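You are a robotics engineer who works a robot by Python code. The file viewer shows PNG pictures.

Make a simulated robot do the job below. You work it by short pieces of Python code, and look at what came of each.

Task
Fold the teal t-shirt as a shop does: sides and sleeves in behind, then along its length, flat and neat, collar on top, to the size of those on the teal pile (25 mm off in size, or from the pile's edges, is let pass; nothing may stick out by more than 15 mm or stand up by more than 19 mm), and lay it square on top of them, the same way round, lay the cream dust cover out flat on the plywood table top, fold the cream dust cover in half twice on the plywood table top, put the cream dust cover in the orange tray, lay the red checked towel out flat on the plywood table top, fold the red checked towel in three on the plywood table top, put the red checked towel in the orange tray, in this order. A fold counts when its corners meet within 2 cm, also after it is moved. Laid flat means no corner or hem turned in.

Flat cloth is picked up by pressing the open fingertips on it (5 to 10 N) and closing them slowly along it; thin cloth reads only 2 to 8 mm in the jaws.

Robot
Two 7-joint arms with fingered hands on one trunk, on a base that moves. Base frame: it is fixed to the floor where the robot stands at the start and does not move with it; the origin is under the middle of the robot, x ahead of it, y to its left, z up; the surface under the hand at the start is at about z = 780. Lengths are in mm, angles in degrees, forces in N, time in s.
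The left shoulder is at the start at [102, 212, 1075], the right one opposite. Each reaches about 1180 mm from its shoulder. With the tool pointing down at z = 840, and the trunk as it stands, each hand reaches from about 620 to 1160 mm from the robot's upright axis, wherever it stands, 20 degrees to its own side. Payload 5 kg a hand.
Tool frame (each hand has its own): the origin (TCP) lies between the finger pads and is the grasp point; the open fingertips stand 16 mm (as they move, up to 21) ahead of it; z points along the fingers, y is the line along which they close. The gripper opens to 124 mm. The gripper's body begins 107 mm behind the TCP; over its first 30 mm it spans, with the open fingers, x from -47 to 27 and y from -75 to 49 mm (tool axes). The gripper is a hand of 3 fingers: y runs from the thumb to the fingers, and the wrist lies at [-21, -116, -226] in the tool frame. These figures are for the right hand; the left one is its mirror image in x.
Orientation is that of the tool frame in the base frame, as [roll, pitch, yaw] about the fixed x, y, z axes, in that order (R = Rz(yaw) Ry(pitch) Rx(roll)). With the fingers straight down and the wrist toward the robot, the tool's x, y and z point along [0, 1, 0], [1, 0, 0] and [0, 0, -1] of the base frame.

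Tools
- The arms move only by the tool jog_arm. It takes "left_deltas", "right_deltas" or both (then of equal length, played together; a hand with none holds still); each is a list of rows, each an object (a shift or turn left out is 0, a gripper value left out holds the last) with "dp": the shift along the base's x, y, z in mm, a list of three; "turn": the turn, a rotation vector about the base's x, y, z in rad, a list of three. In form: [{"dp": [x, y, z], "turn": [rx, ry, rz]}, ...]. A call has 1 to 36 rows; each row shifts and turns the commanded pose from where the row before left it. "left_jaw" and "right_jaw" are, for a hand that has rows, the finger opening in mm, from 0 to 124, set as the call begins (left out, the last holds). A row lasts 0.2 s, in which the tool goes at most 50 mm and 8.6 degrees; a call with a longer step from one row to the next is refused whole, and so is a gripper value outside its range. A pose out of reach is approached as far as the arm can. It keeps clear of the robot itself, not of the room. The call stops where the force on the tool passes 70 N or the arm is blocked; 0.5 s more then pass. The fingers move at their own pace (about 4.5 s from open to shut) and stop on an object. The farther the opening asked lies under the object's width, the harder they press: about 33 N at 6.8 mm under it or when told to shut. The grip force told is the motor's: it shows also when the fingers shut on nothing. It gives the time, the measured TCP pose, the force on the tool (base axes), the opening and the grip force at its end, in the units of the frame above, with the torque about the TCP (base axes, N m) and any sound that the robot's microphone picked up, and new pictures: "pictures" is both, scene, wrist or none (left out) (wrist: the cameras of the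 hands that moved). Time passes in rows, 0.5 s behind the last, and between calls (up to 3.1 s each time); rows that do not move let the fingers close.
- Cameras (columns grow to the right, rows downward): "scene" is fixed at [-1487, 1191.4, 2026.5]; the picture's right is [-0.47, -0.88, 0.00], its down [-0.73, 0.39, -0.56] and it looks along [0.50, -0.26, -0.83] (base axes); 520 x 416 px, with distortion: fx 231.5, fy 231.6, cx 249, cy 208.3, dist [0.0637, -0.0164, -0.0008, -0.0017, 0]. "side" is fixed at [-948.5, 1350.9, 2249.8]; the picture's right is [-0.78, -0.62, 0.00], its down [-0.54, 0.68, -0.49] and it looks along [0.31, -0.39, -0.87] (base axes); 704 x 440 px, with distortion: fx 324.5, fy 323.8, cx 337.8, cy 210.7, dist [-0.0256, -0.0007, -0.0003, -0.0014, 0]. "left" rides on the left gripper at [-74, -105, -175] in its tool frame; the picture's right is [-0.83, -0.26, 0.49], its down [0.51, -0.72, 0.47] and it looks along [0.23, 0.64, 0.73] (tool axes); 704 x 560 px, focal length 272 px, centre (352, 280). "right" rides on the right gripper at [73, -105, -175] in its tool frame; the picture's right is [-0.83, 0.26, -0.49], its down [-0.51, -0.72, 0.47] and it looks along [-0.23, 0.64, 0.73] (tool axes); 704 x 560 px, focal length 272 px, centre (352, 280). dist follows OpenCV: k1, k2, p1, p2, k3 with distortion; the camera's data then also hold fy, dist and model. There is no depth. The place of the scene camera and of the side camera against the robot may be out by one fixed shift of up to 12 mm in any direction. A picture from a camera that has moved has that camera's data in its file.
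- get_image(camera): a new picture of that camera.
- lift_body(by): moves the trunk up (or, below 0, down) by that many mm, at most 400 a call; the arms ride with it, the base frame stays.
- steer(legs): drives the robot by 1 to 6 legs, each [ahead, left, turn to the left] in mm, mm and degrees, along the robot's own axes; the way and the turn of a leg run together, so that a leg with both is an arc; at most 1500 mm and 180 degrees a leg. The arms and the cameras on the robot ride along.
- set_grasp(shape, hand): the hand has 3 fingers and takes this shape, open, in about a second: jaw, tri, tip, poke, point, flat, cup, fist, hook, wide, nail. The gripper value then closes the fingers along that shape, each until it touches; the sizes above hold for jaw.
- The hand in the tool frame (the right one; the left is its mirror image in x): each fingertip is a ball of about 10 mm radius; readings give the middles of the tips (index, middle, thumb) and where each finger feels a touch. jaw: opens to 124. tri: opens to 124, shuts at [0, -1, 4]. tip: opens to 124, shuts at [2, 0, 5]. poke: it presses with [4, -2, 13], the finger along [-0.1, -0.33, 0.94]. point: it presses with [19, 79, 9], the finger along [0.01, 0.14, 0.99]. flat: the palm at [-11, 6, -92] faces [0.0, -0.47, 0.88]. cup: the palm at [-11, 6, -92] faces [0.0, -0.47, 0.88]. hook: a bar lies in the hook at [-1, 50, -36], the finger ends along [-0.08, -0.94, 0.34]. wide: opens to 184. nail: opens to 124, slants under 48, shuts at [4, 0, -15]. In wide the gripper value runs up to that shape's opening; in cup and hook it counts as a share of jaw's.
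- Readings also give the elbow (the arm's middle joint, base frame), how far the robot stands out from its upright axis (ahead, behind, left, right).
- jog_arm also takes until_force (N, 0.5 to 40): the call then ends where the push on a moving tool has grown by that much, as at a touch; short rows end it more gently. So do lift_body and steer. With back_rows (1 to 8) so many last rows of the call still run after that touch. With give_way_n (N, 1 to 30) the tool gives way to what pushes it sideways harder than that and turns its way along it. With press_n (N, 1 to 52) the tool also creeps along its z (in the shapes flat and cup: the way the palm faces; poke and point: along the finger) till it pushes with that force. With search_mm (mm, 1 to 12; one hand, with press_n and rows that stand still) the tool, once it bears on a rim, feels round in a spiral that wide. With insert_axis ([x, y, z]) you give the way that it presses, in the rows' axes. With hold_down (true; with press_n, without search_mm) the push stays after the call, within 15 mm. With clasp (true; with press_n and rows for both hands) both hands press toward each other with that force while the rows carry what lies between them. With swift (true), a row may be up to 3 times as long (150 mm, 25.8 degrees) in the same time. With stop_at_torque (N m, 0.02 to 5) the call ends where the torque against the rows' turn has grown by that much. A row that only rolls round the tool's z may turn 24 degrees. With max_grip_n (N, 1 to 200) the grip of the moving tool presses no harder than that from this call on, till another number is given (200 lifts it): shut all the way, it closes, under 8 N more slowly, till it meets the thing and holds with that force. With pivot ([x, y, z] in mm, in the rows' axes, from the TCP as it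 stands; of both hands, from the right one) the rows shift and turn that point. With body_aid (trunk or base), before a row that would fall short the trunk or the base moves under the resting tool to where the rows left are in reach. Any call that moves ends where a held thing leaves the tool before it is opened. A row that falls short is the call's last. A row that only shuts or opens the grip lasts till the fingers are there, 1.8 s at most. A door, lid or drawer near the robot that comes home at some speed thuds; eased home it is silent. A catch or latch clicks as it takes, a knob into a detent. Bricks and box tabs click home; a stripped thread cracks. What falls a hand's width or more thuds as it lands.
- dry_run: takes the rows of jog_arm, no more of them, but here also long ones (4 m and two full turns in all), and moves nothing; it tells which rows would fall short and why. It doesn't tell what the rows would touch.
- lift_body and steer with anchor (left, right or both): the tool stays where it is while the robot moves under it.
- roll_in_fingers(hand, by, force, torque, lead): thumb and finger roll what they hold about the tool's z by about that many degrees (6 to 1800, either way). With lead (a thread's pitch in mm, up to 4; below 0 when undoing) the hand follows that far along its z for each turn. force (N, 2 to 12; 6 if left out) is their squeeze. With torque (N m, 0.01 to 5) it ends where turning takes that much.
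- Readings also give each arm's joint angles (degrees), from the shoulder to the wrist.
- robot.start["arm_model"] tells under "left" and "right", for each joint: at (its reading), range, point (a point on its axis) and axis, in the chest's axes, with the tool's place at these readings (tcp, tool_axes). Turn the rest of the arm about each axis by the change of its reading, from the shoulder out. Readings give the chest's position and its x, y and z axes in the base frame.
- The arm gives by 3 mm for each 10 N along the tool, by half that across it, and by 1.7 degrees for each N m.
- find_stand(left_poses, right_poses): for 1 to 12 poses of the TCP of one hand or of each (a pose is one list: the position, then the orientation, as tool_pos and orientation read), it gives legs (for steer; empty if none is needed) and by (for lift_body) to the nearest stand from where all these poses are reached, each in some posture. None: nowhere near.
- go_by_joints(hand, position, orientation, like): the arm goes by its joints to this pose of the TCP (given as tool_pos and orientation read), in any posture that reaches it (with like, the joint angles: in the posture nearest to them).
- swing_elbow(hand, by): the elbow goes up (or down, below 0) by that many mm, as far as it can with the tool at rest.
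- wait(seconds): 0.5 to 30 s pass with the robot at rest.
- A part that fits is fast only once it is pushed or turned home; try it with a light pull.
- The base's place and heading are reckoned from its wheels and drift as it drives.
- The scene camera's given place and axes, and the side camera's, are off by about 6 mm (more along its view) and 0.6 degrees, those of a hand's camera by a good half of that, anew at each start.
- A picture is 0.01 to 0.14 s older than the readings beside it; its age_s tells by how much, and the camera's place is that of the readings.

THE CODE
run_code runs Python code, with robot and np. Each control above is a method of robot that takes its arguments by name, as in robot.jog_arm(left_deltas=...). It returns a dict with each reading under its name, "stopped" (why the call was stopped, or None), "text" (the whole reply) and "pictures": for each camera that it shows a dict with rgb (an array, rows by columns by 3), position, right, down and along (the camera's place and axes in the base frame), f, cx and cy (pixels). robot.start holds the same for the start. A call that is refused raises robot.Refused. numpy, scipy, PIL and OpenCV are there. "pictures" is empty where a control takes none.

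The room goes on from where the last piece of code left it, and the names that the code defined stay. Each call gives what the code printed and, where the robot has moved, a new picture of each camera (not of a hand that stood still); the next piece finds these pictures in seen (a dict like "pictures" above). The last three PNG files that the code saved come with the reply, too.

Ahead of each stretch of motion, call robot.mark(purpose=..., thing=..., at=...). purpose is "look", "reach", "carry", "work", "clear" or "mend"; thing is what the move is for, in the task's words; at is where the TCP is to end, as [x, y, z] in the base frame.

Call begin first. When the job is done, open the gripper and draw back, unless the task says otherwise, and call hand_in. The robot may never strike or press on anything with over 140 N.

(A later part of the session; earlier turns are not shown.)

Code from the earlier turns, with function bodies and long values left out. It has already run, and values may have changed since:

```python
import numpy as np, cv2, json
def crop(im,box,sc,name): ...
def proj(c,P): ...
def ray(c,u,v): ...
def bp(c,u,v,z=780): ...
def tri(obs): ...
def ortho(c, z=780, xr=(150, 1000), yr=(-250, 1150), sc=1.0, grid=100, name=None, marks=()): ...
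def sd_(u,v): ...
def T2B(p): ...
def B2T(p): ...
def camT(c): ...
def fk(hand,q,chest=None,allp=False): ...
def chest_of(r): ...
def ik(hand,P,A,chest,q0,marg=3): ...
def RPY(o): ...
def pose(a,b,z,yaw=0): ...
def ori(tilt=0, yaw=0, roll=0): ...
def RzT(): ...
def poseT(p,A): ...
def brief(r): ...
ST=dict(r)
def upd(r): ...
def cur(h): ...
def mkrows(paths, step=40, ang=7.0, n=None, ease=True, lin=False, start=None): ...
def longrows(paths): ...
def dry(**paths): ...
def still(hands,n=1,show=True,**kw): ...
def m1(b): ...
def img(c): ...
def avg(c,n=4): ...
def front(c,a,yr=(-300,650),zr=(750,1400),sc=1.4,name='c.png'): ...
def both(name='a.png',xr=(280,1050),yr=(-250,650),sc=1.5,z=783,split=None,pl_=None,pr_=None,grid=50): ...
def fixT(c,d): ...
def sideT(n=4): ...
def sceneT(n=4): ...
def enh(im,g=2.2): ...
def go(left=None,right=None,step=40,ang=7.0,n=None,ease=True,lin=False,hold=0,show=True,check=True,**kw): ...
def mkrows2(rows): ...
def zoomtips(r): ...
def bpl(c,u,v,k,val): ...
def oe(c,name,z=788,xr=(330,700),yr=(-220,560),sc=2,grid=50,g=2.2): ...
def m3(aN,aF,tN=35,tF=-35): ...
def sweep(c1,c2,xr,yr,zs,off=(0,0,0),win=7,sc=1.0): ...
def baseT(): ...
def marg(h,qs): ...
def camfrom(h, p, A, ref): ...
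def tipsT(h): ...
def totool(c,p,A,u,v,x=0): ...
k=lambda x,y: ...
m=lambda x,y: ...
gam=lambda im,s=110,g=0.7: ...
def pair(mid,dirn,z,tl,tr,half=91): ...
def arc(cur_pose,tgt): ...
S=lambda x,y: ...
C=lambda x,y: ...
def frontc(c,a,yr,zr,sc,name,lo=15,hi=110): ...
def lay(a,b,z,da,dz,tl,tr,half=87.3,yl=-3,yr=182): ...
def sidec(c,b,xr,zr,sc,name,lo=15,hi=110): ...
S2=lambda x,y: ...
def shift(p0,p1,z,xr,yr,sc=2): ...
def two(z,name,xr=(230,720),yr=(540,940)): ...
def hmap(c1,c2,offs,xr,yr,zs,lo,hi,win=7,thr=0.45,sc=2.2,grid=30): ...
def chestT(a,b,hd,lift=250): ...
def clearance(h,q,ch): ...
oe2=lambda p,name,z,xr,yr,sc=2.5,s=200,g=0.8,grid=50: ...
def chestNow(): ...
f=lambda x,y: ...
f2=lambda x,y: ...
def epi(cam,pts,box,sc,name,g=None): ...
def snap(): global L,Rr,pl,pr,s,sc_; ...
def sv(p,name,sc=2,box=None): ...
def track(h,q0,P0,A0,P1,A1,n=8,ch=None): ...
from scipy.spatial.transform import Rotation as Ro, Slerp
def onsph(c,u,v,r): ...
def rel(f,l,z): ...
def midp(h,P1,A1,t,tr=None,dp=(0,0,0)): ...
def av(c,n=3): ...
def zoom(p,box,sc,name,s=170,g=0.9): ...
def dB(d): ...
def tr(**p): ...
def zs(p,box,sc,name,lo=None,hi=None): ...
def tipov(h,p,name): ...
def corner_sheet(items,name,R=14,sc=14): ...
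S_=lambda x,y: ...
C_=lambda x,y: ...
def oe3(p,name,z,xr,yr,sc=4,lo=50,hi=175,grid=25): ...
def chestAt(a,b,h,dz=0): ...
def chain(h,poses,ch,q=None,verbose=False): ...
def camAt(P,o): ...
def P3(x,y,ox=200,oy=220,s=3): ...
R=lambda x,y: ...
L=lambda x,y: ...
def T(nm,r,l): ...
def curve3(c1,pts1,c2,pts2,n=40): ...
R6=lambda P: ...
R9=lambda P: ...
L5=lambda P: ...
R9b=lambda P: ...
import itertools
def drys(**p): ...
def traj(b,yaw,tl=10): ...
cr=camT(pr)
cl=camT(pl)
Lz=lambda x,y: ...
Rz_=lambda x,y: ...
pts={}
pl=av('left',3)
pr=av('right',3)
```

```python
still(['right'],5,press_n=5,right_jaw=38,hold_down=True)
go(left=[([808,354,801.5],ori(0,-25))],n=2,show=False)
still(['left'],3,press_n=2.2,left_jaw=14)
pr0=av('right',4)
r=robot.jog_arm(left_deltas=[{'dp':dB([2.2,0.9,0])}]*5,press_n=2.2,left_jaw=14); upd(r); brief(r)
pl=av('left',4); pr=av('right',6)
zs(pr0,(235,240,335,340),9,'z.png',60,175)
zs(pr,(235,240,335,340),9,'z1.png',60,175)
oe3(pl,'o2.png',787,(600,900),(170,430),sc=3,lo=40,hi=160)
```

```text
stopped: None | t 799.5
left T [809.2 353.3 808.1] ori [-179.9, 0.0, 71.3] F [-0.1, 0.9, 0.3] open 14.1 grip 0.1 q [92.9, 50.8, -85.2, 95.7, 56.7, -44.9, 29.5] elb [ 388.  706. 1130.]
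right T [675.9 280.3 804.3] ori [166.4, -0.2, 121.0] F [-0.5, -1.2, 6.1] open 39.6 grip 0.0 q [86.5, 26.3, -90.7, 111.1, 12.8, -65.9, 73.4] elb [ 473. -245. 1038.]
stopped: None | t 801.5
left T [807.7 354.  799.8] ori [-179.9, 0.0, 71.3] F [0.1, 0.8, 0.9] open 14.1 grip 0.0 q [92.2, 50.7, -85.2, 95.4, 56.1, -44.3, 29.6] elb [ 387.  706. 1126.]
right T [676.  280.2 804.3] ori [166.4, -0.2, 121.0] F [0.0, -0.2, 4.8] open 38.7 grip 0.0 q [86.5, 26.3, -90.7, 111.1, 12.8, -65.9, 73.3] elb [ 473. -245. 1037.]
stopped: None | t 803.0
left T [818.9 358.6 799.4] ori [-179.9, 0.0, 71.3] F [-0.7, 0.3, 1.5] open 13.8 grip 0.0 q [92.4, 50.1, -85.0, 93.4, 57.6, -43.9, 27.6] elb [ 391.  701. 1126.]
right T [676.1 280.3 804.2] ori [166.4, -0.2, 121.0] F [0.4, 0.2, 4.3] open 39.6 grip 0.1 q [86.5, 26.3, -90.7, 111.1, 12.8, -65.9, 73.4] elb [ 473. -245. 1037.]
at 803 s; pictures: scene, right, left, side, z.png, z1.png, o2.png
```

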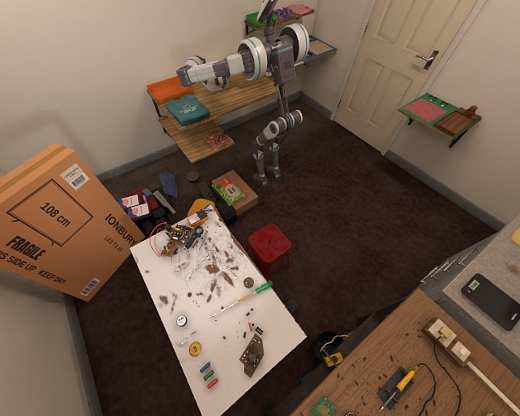

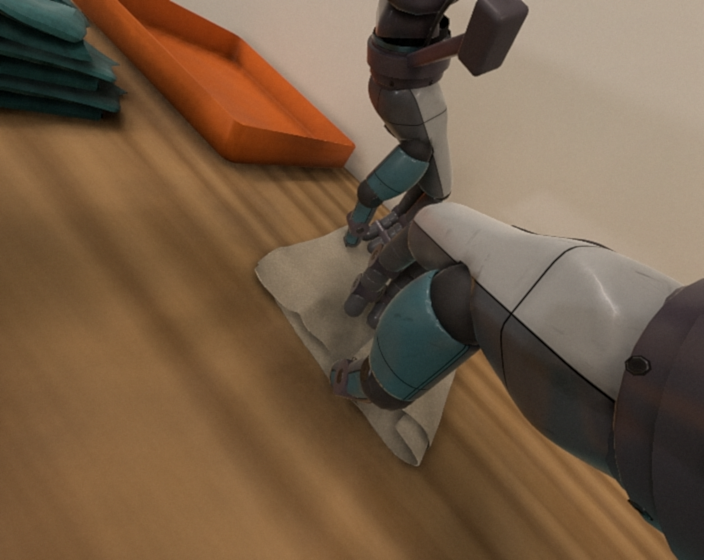

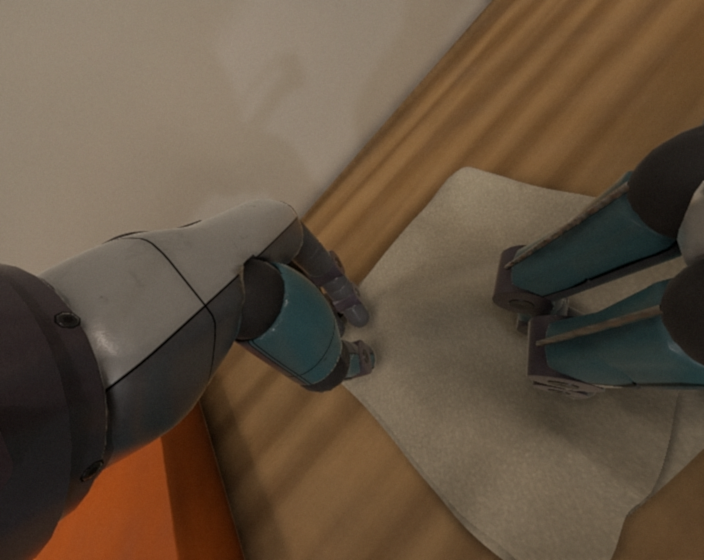

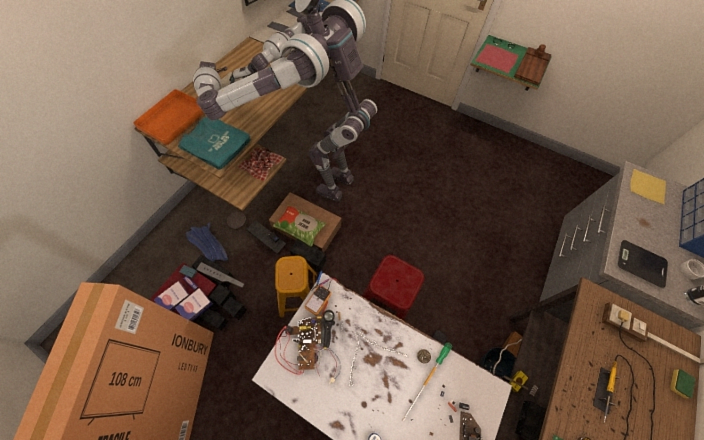

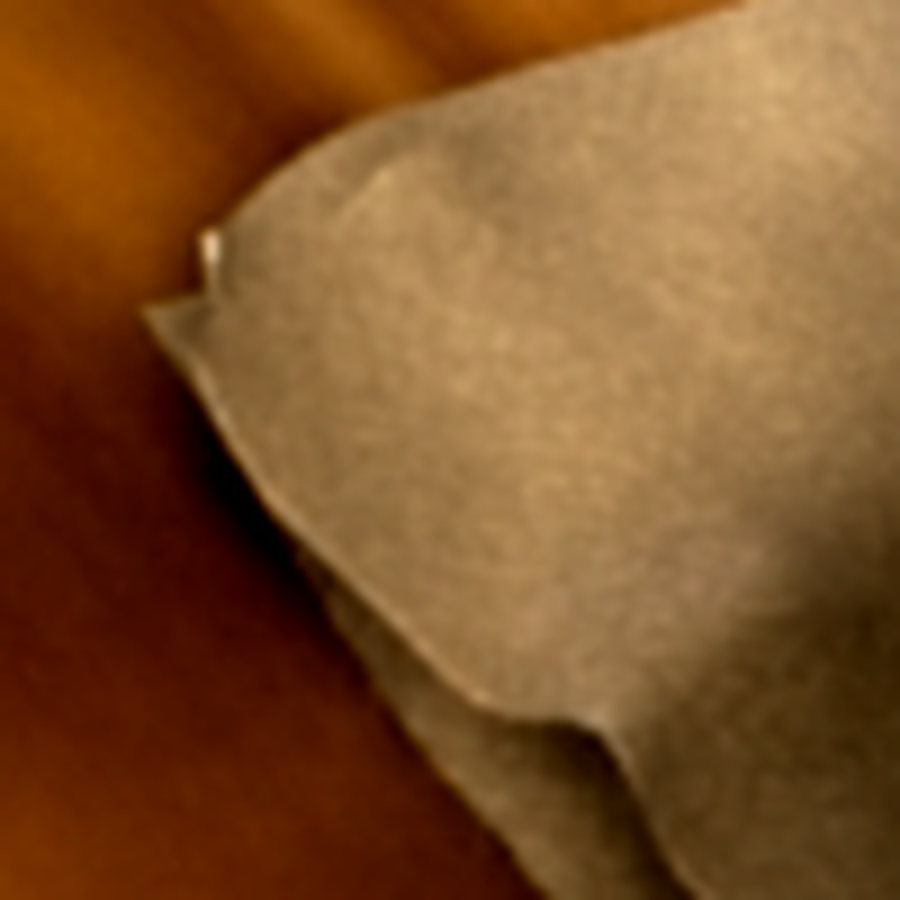

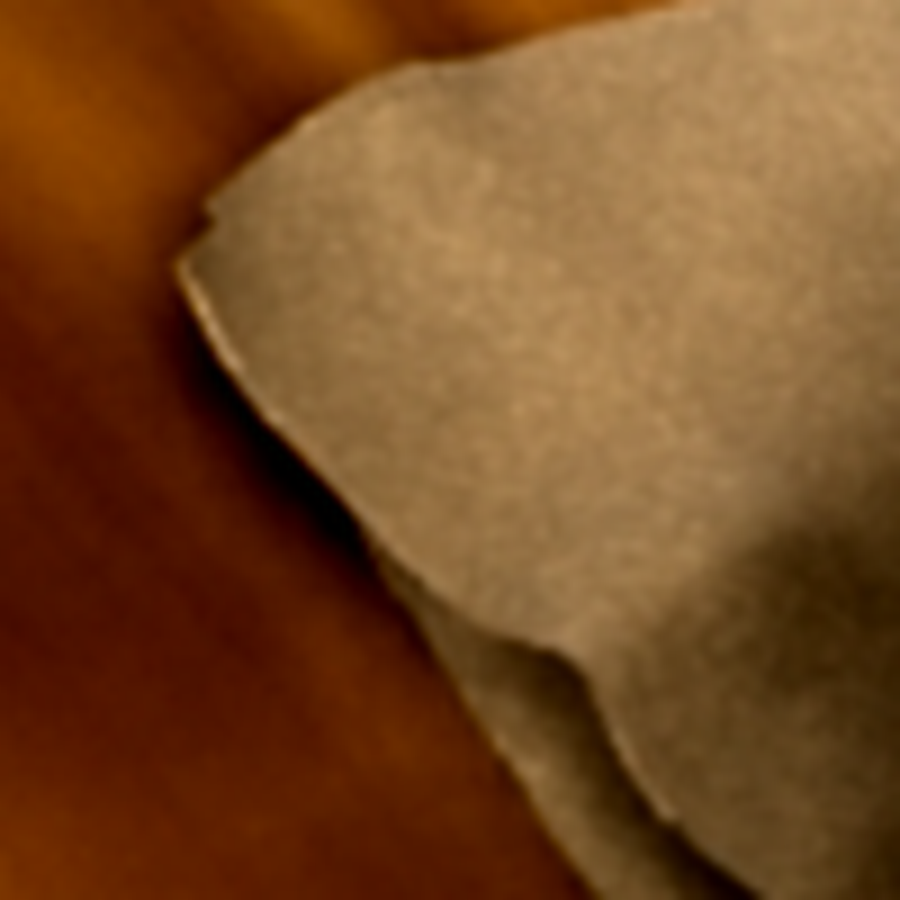

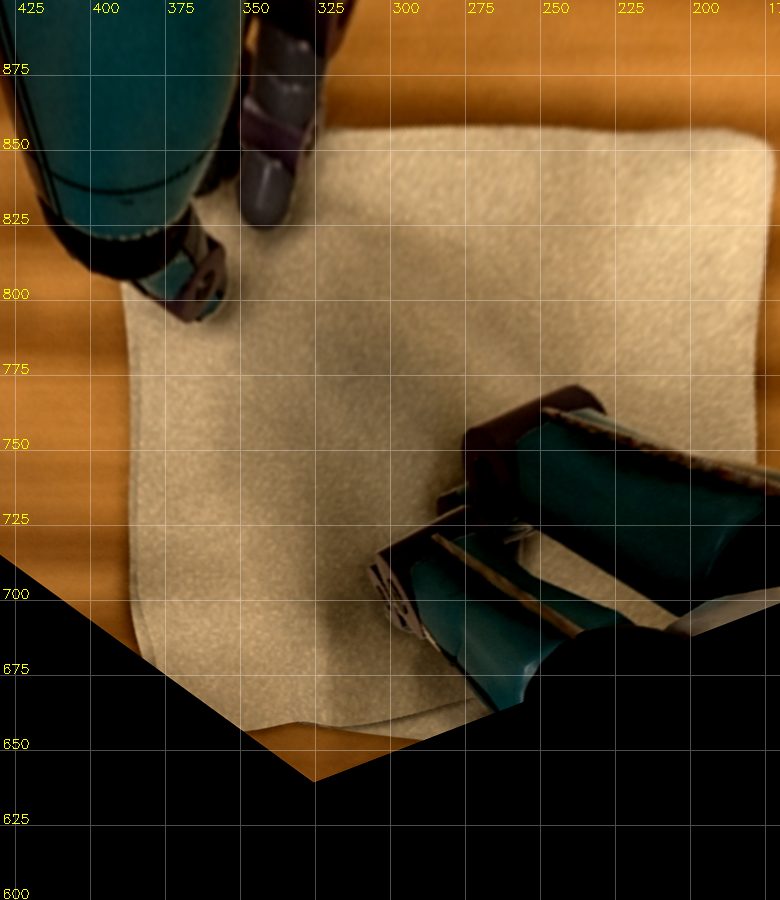

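```python
cr=camT(pr); c0=camT(pr0)
Z=lambda x,y:(235+x/9,240+y/9)
print('before Lt',bp(c0,*Z(143,308),786).round(1),'RT',bp(c0,*Z(205,235),790).round(1),'after RB',bp(cr,*Z(177,265),793).round(1),'other',bp(cr,*Z(207,213),787).round(1))
robot.mark(purpose='reach',thing='cream dust cover',at=list(T2B([760,410,865])))
P=cur('left')[0]
go(left=[([P[0],P[1],830],ori(0,-27)),([765,412,868],ori(10,-62))],step=16,left_jaw=38)
pl=av('left',8); pr=av('right',8)
cr=camT(pr); cl=camT(pl)
sv(pl,'l.png',3,(250,150,650,480))
oe3(pl,'o2.png',787,(620,880),(250,430),sc=4,lo=40,hi=160)
zs(pr,(235,240,335,340),9,'z1.png',60,175)
```

```text
before Lt [657.2 373.8 786. ] RT [664.8 376.2 790. ] after RB [657.2 372.8 793. ] other [669.7 380.1 787. ]
stopped: None | t 805.6
left T [765.5 411.4 867.2] ori [169.7, -0.3, 34.4] F [0.6, 0.7, 0.2] open 37.8 grip 0.0 q [89.1, 60.7, -76.0, 93.3, 109.1, -42.9, -46.6] elb [ 323.  757. 1143.]
right T [676.2 280.3 804.3] ori [166.4, -0.2, 121.0] F [0.9, -0.1, 4.3] open 39.3 grip 0.0 q [86.5, 26.3, -90.5, 111.2, 12.8, -66.0, 73.3] elb [ 473. -245. 1036.]
at 806 s; pictures: scene, left, side, l.png, o2.png, z1.png
```

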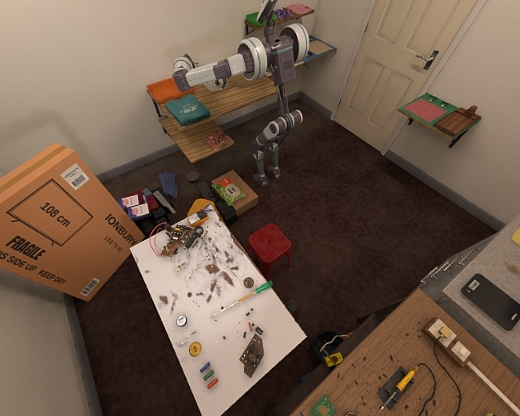

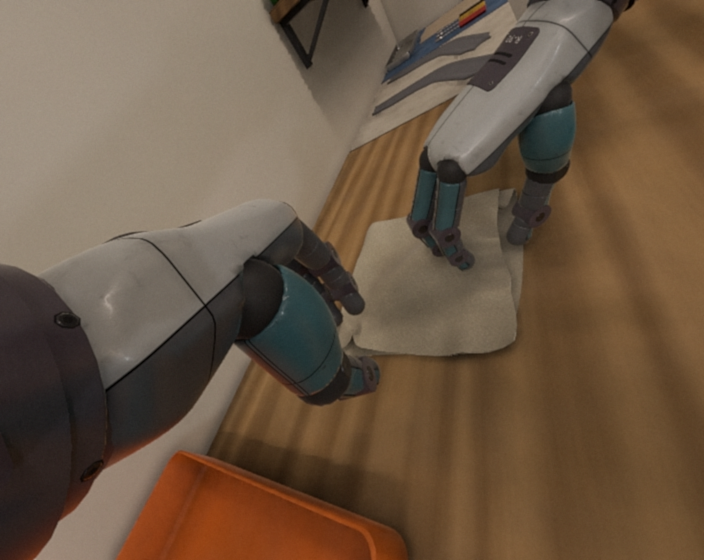

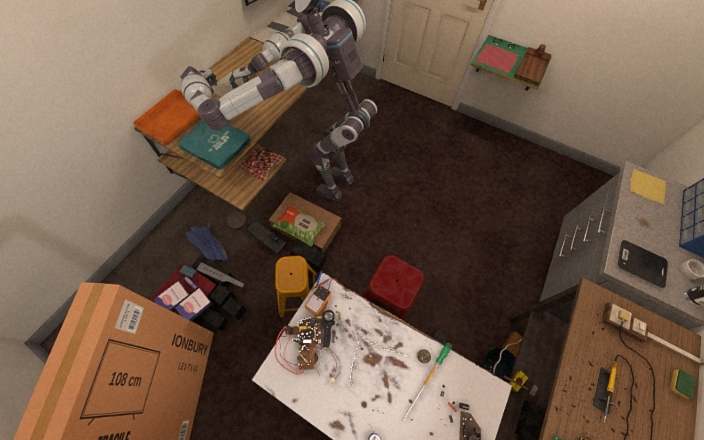

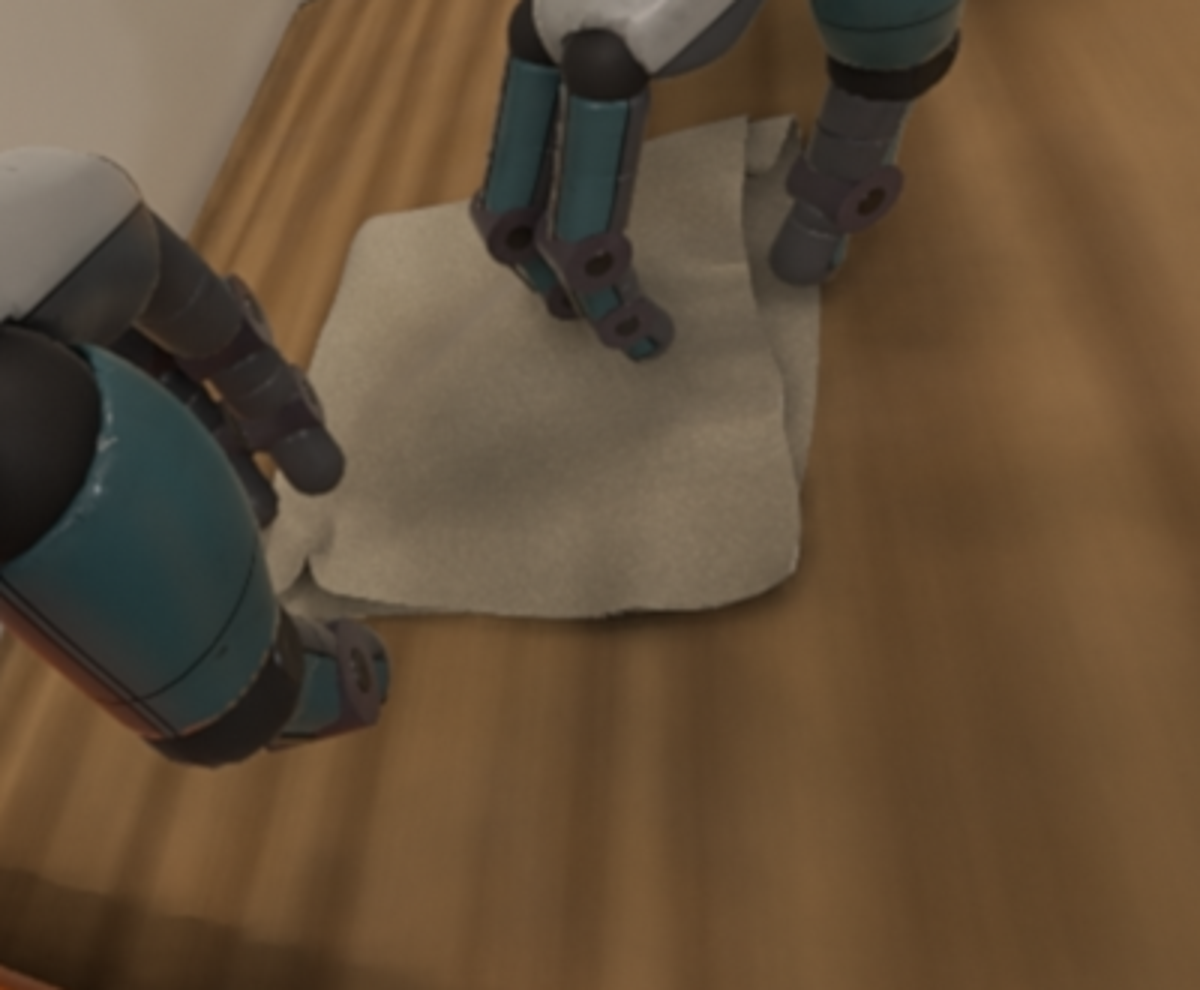

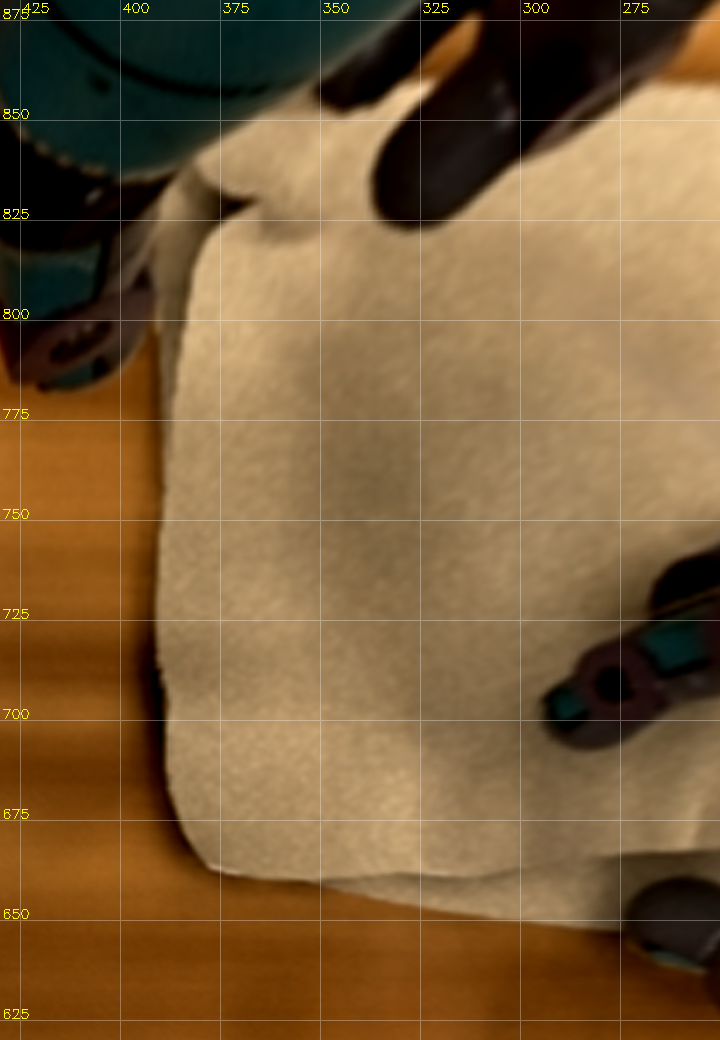

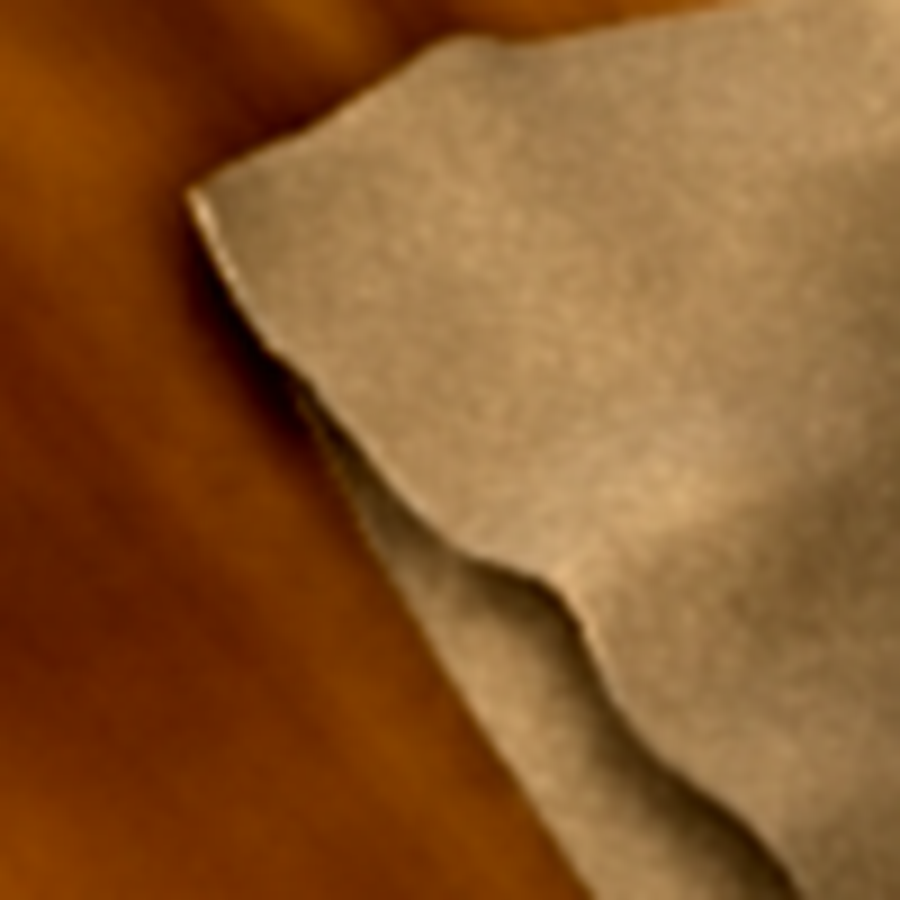

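```python
zs(pl,(430,300,540,375),11,'z.png',25,120)
zs(pr,(240,240,300,300),15,'z1.png',25,140)
p,e=tri([(cl,250+797/3-2,150+570/3),(cr,235+190/9,240+192/9)]); print(p,e)
zs(pl,(325,305,405,370),13,'z2.png',25,140)
```

```text
[663.59199052 379.80347856 792.79559001] [array([-1.3, -0.9]), array([-1.4,  0. ])]
at 806 s; pictures: z.png, z1.png, z2.png
```

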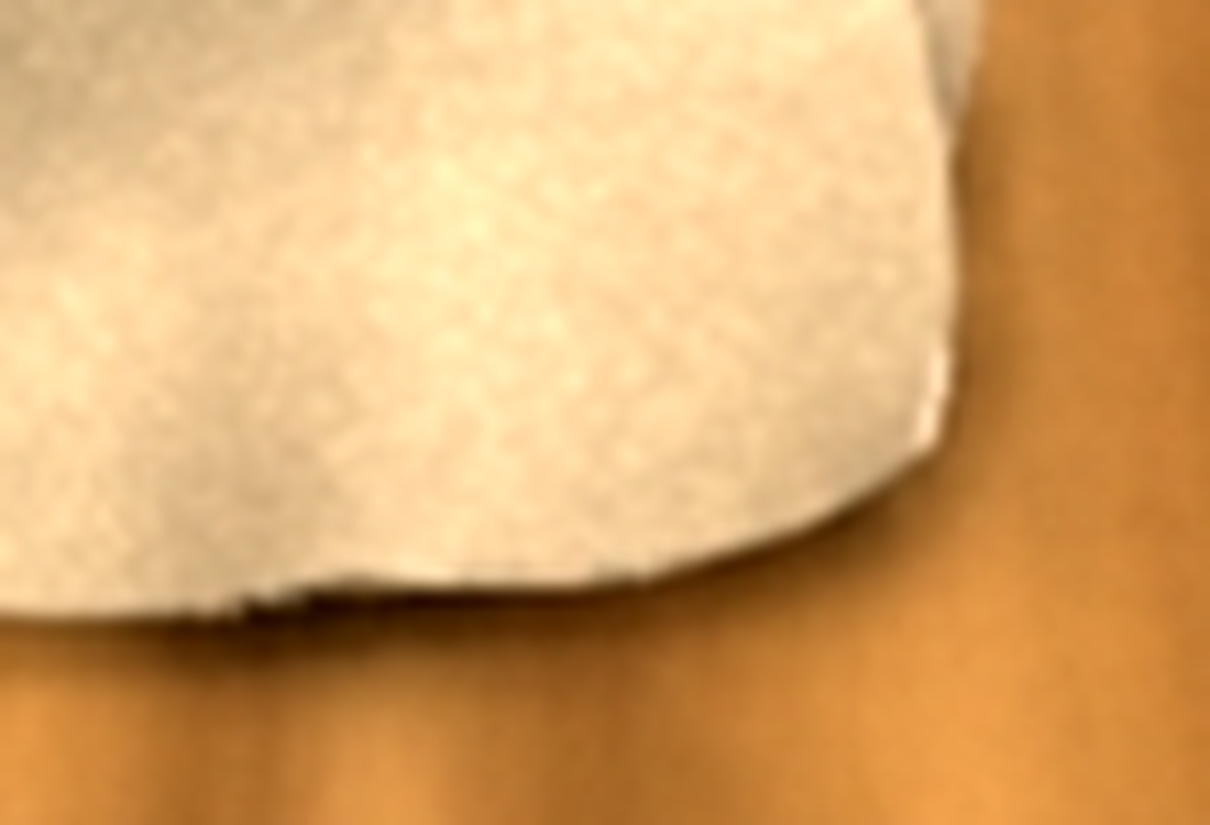

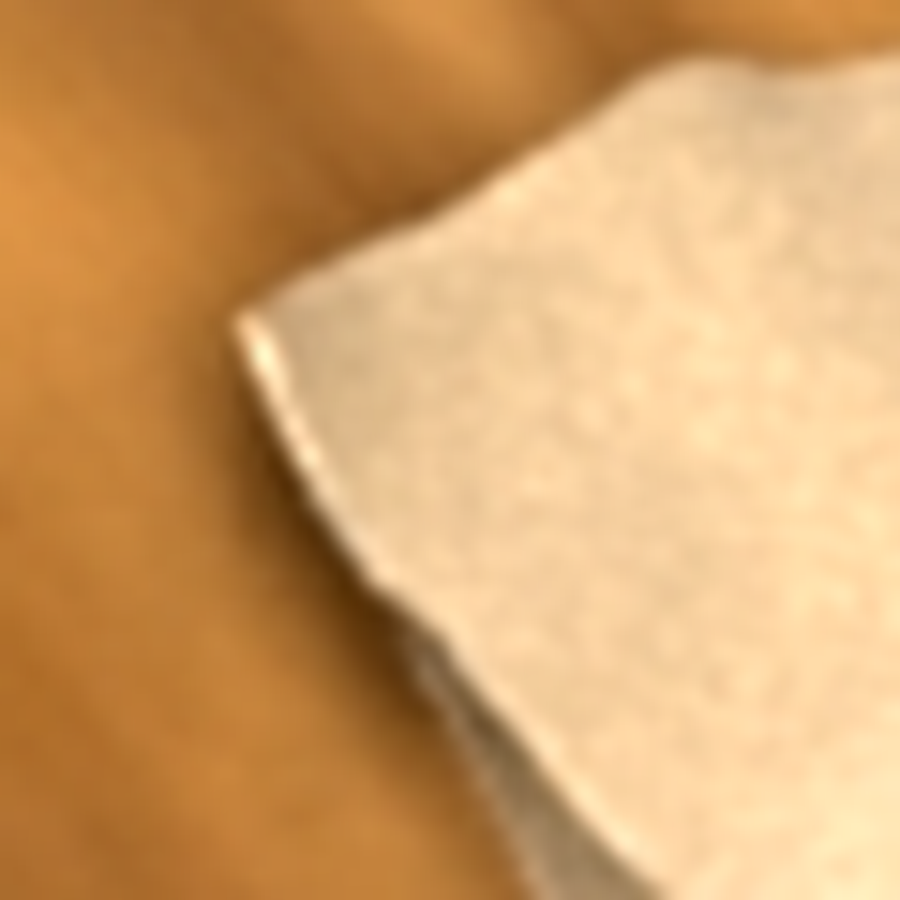

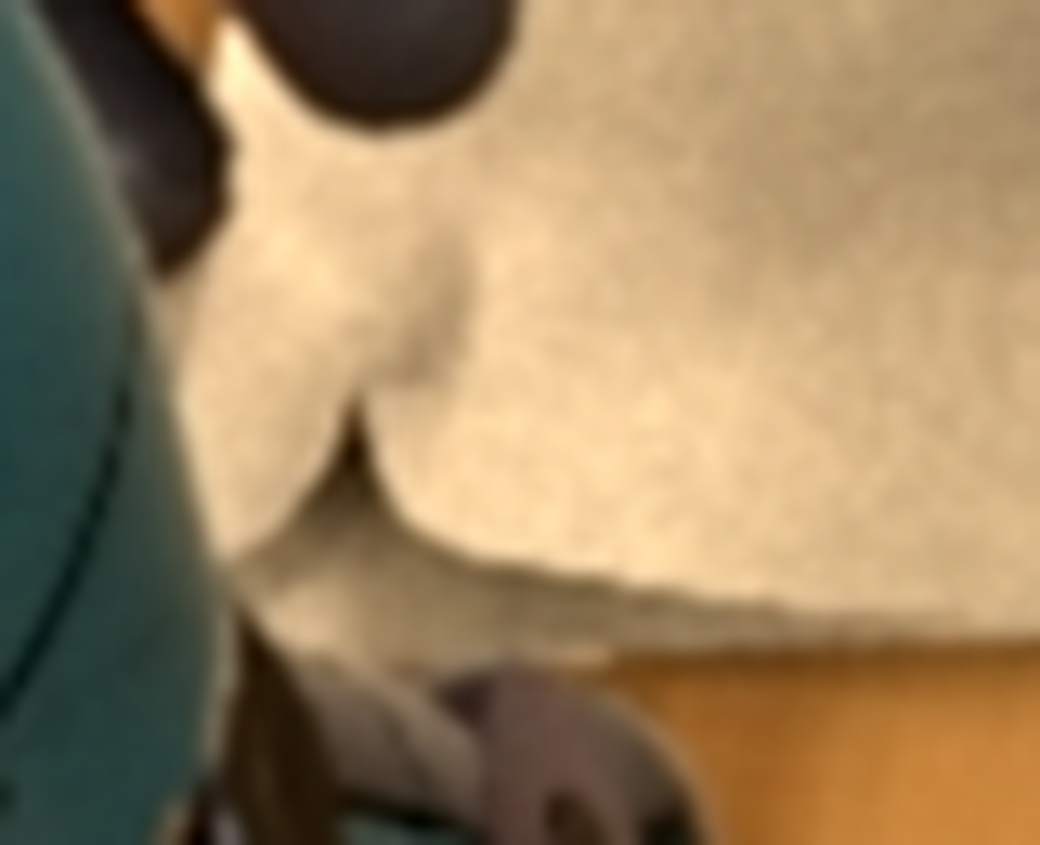

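```python
robot.mark(purpose='reach',thing='cream dust cover',at=list(T2B([710,216,803])))
P=cur('right')[0]
go(right=[([P[0]-4,P[1]-3,835],ori(12,25)),([703,222,850],ori(3,28))],left=[([745,385,866],ori(6,-38)),([722,352,850],ori(2,-12))],step=16,right_jaw=42,left_jaw=42)
upd(robot.wait(seconds=1.0))
pl=av('left',4); pr=av('right',4)
oe3(pr,'o1.png',790,(600,900),(130,430),sc=3,lo=50,hi=175)
oe3(pl,'o2.png',790,(600,900),(130,430),sc=3,lo=40,hi=160)
print([l for l in ST['text'].split('\n') if 'torque' in l or 'force' in l])
```

```text
stopped: None | t 808.1
left T [722.1 352.7 849.8] ori [178.2, 0.4, 84.4] F [0.3, 0.8, 0.3] open 40.8 grip 0.0 q [89.4, 58.4, -81.3, 115.0, 40.4, -57.3, 55.8] elb [ 337.  747. 1135.]
right T [703.9 222.4 847.6] ori [176.5, -0.1, 124.5] F [0.5, 0.1, 0.4] open 43.8 grip 0.0 q [94.2, 31.4, -88.4, 110.0, 35.2, -63.4, 59.9] elb [ 483. -284. 1099.]
['left_ft_force: [0.6, 1.0, 0.1]', 'left_mean force: [0.48, 0.88, 0.33]', 'left_wrist_torque: [-0.13, 0.09, -0.12]', 'left_grasp_force: 0.0', 'right_ft_force: [0.4, 0.0, 0.2]', 'right_mean force: [0.34, 0.0, 0.19]', 'right_wrist_torque: [-0.04, 0.08, 0.03]', 'right_grasp_force: 0.0']
at 809 s; pictures: scene, right, left, side, o1.png, o2.png
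```

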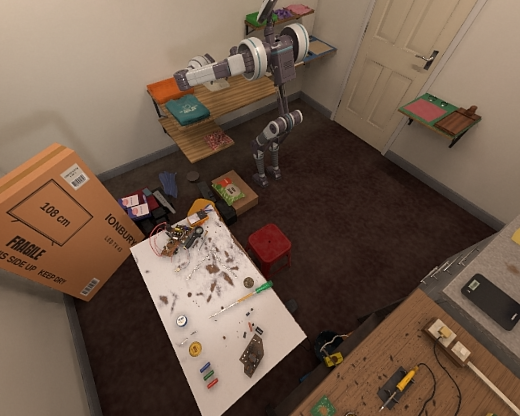

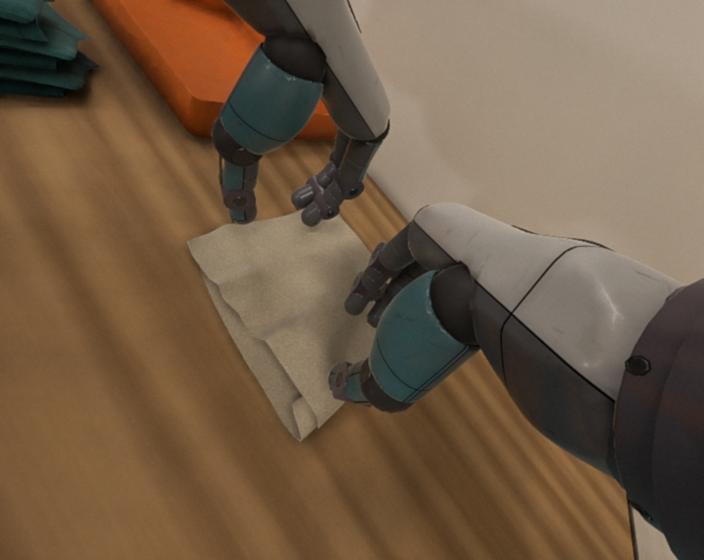

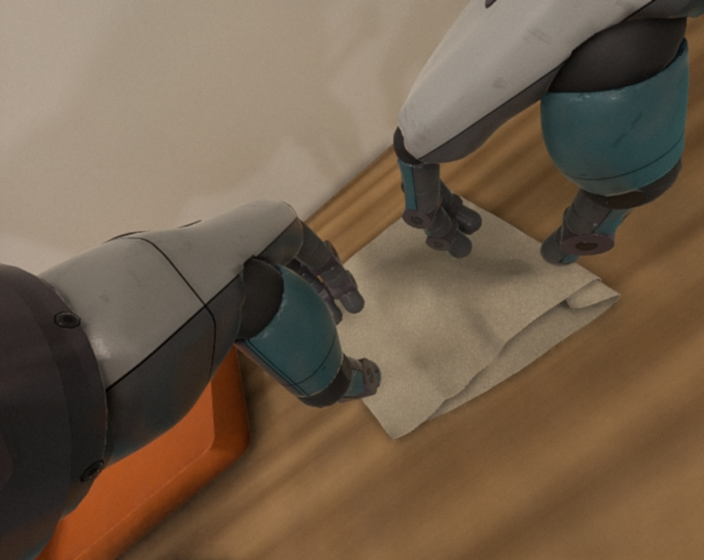

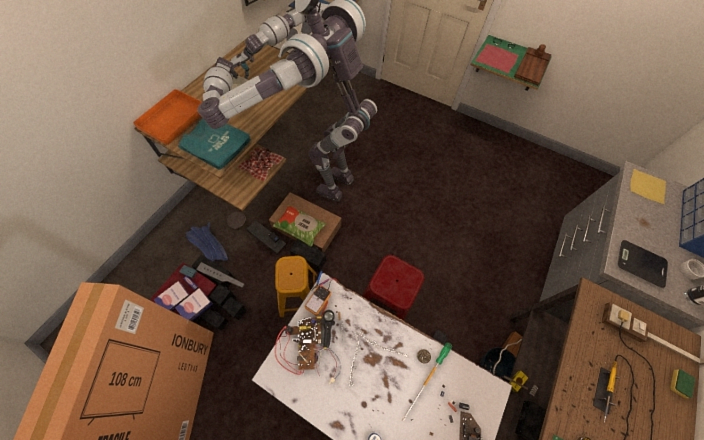

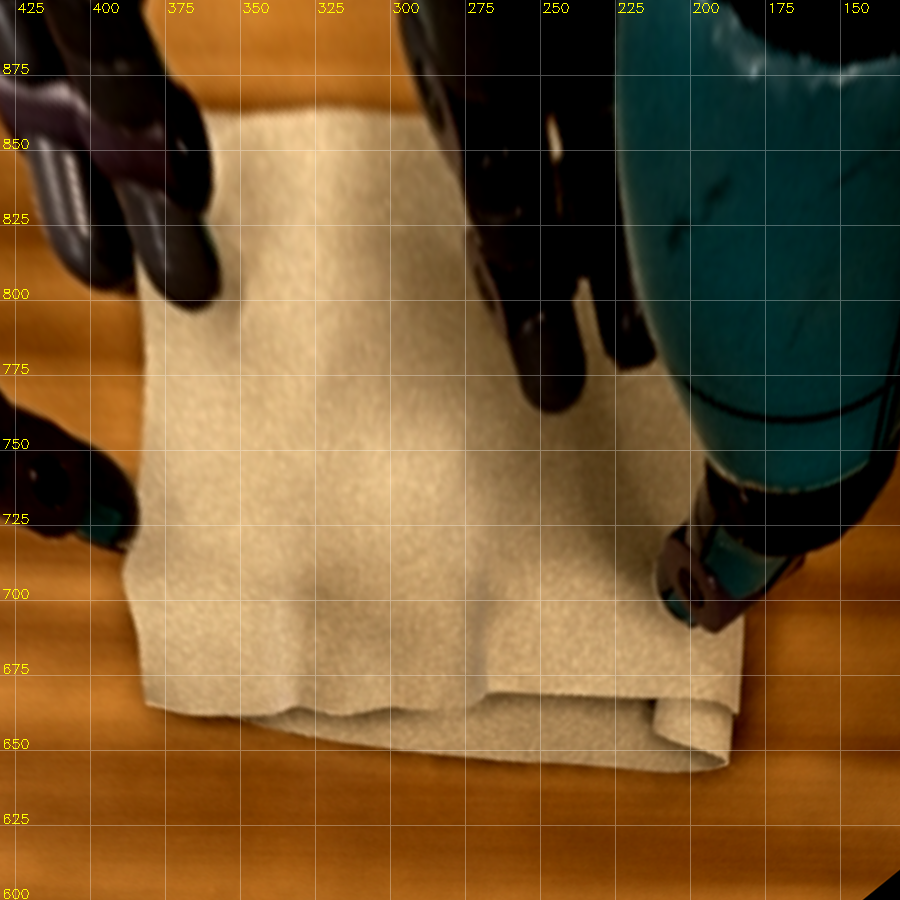

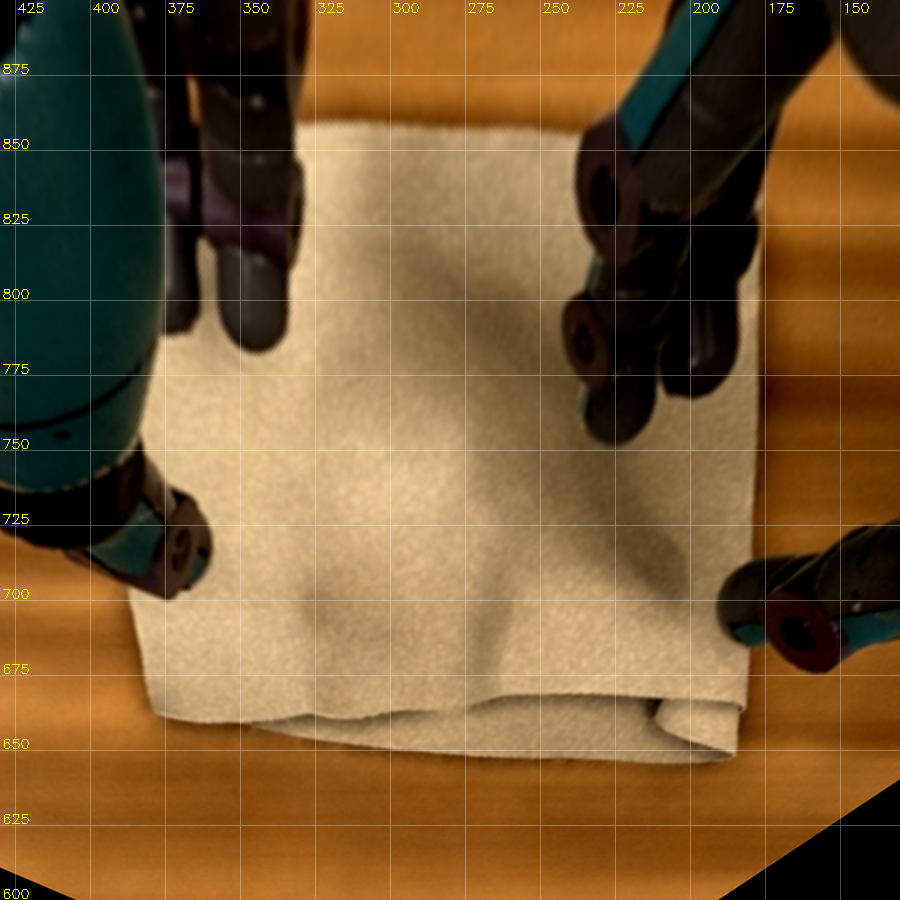

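```python
go(right=[([712,219,804],ori(1,28))],left=[([723,351,803],ori(1,-12))],step=12,right_jaw=42,left_jaw=42)
still(['left','right'],6,press_n=9,left_jaw=42,right_jaw=42)
print([l for l in ST['text'].split('\n') if 'torque' in l or 'force' in l or 'touch' in l or 'feel' in l])
print(tipsT('right'),tipsT('left'))
```

```text
stopped: None | t 810.6
left T [723.  350.9 802.4] ori [179.2, 0.0, 84.2] F [0.1, 0.8, 0.5] open 40.8 grip 0.0 q [85.9, 56.5, -82.0, 111.8, 37.3, -55.3, 56.1] elb [ 341.  736. 1113.]
right T [711.4 218.8 804.1] ori [179.3, 0.1, 124.5] F [0.4, -0.1, 0.5] open 43.8 grip 0.1 q [92.7, 30.0, -90.0, 105.3, 36.1, -61.2, 58.1] elb [ 483. -274. 1086.]
stopped: None | t 812.5
left T [722.6 350.9 798.3] ori [179.3, -0.1, 84.2] F [0.8, 1.7, 8.4] open 42.9 grip 0.1 q [85.6, 56.2, -82.0, 111.3, 37.2, -55.2, 55.8] elb [ 341.  735. 1111.]
right T [710.7 219.4 800.3] ori [179.7, 0.1, 124.5] F [0.0, -0.3, 10.2] open 41.7 grip 0.1 q [92.4, 29.7, -90.0, 104.7, 36.3, -61.1, 57.7] elb [ 483. -272. 1083.]
['left_ft_force: [0.8, 1.7, 8.4]', 'left_mean force: [0.4, 0.99, 6.41]', 'left_wrist_torque: [-0.01, 0.35, -0.12]', 'left_grasp_force: 0.1', 'right_ft_force: [0.0, -0.3, 10.2]', 'right_mean force: [0.21, -0.14, 6.97]', 'right_wrist_torque: [-0.24, 0.39, 0.05]', 'right_grasp_force: 0.1']
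[[732.6 241.6 795.1]
 [745.3 220.2 796.6]
 [683.4 204.3 796.6]] [[750.8 336.1 793.4]
 [756.  359.6 795.2]
 [691.1 357.7 795.2]]
at 813 s; pictures: scene, right, left, side
```

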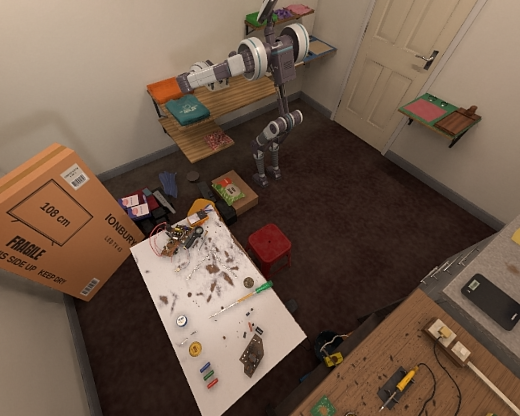

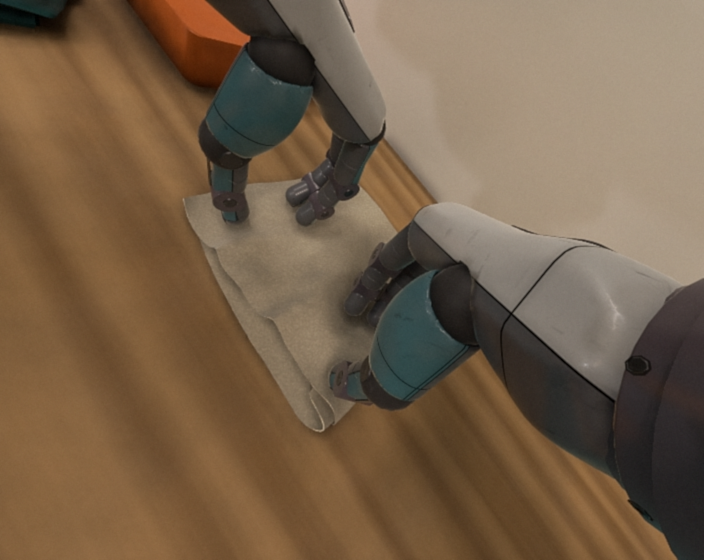

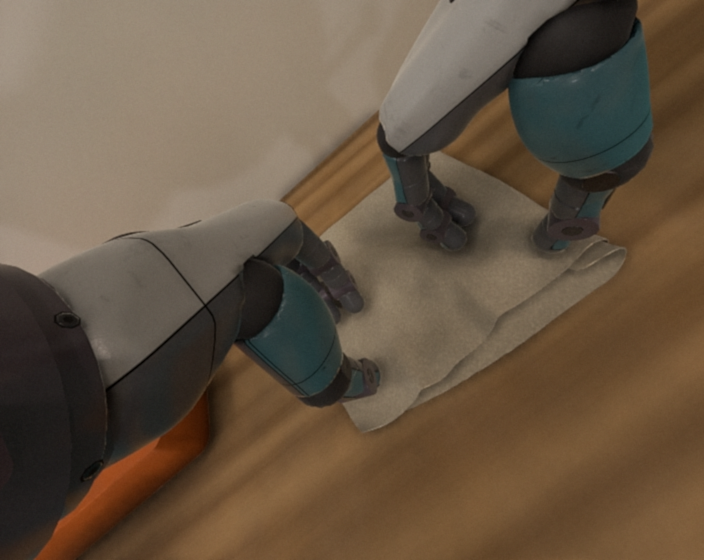

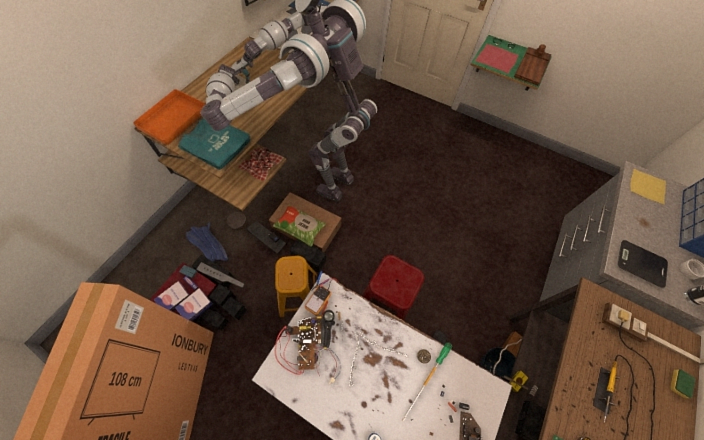

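```python
def share(h,bias,fb):
    t=ST['text'].split('\n'); g=lambda k:np.array(eval([l for l in t if l.startswith(h+'_'+k)][0].split(':')[1]))
    tq=g('wrist_torque')-np.array(bias); F=g('ft_force')-np.array(fb)
    r=np.array([-tq[1],tq[0],0])/F[2]*1000
    A=cur(h)[1]; yB=np.array(dB(list(A[:,1])))
    return round(float(r@yB),1),round(float(F[2]),1)
def tiltrow(h,deg):
    A=cur(h)[1]; xB=np.array(dB(list(A[:,0])))
    return list(-xB*np.radians(deg))
A0=ori(0,28);A1=ori(2,28); print(Ro.from_matrix(A1@A0.T).as_rotvec(),A0[:,0])
r=robot.jog_arm(left_deltas=[{'turn':tiltrow('left',-1.3)}]+[{}]*3,right_deltas=[{'turn':tiltrow('right',-1.3)}]+[{}]*3,press_n=9,left_jaw=42,right_jaw=42); upd(r); brief(r)
print(share('left',[-0.13,0.09,-0.12],[0.5,0.9,0.3]),share('right',[-0.04,0.08,0.03],[0.3,0,0.2]))
```

```text
[ 1.63876490e-02 -3.08206852e-02 -6.23542869e-18] [-0.46947156  0.88294759  0.        ]
stopped: None | t 813.5
left T [723.3 351.3 798. ] ori [-179.9, 0.1, 84.1] F [0.4, 1.7, 8.7] open 41.1 grip 0.0 q [85.9, 56.0, -82.0, 110.8, 38.6, -55.3, 55.0] elb [ 343.  734. 1112.]
right T [711.  219.3 799.5] ori [-179.4, 0.0, 124.6] F [0.7, -0.6, 8.1] open 43.2 grip 0.0 q [92.7, 29.5, -90.0, 104.2, 37.7, -61.3, 57.0] elb [ 484. -270. 1085.]
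(-26.2, 8.4) (-33.0, 7.9)
at 814 s; pictures: scene, side
```

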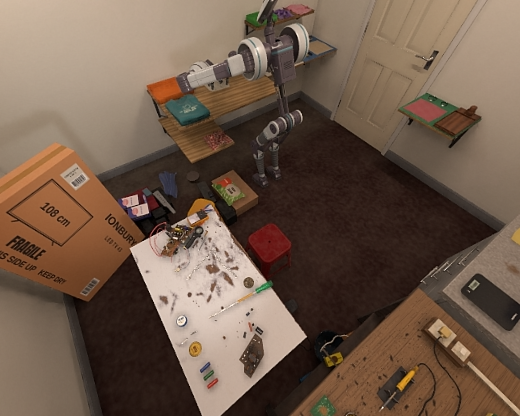

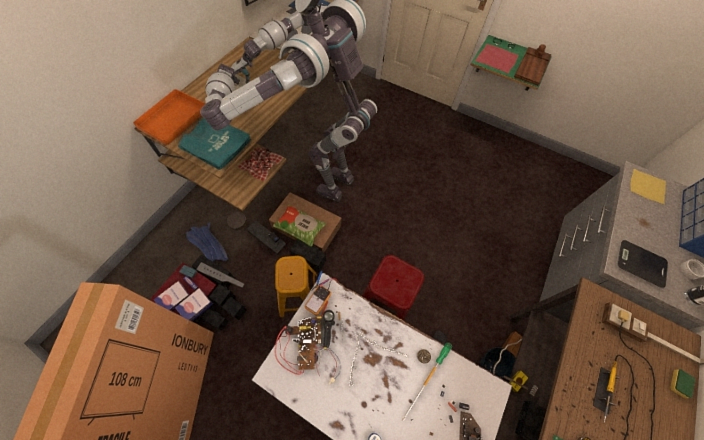

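```python
r=robot.jog_arm(left_deltas=[{'turn':tiltrow('left',-1.2)}]+[{}]*3,right_deltas=[{'turn':tiltrow('right',-2.0)}]+[{}]*3,press_n=9,left_jaw=42,right_jaw=42); upd(r)
sl,sr=share('left',[-0.13,0.09,-0.12],[0.5,0.9,0.3]),share('right',[-0.04,0.08,0.03],[0.3,0,0.2]); print(sl,sr)
if -28<sl[0]<5 and -28<sr[0]<5:
    yl=cur('left')[1][:,1]; yr=cur('right')[1][:,1]
    Ld=[{'dp':dB([2.3*yl[0],2.3*yl[1],0])}]*7+[{}]*4; Rd=[{'dp':dB([2.3*yr[0],2.3*yr[1],0])}]*7+[{}]*4
    r=robot.jog_arm(left_deltas=Ld,right_deltas=Rd,press_n=9,left_jaw=0,right_jaw=0); upd(r); brief(r)
    PL,AL=cur('left'); PR,AR=cur('right')
    robot.mark(purpose='carry',thing='cream dust cover',at=list(T2B(PR+[8,0,45])))
    go(left=[(PL+[8,0,45],ori(0,-12))],right=[(PR+[8,0,45],ori(0,28))],step=10)
    pl=av('left',3); pr=av('right',3)
    sv(pl,'l.png',3,(260,180,680,500)); sv(pr,'r.png',3,(140,140,500,480))
```

```text
(29.5, 7.6) (22.4, 8.0)
at 815 s; pictures: scene, left, side
```

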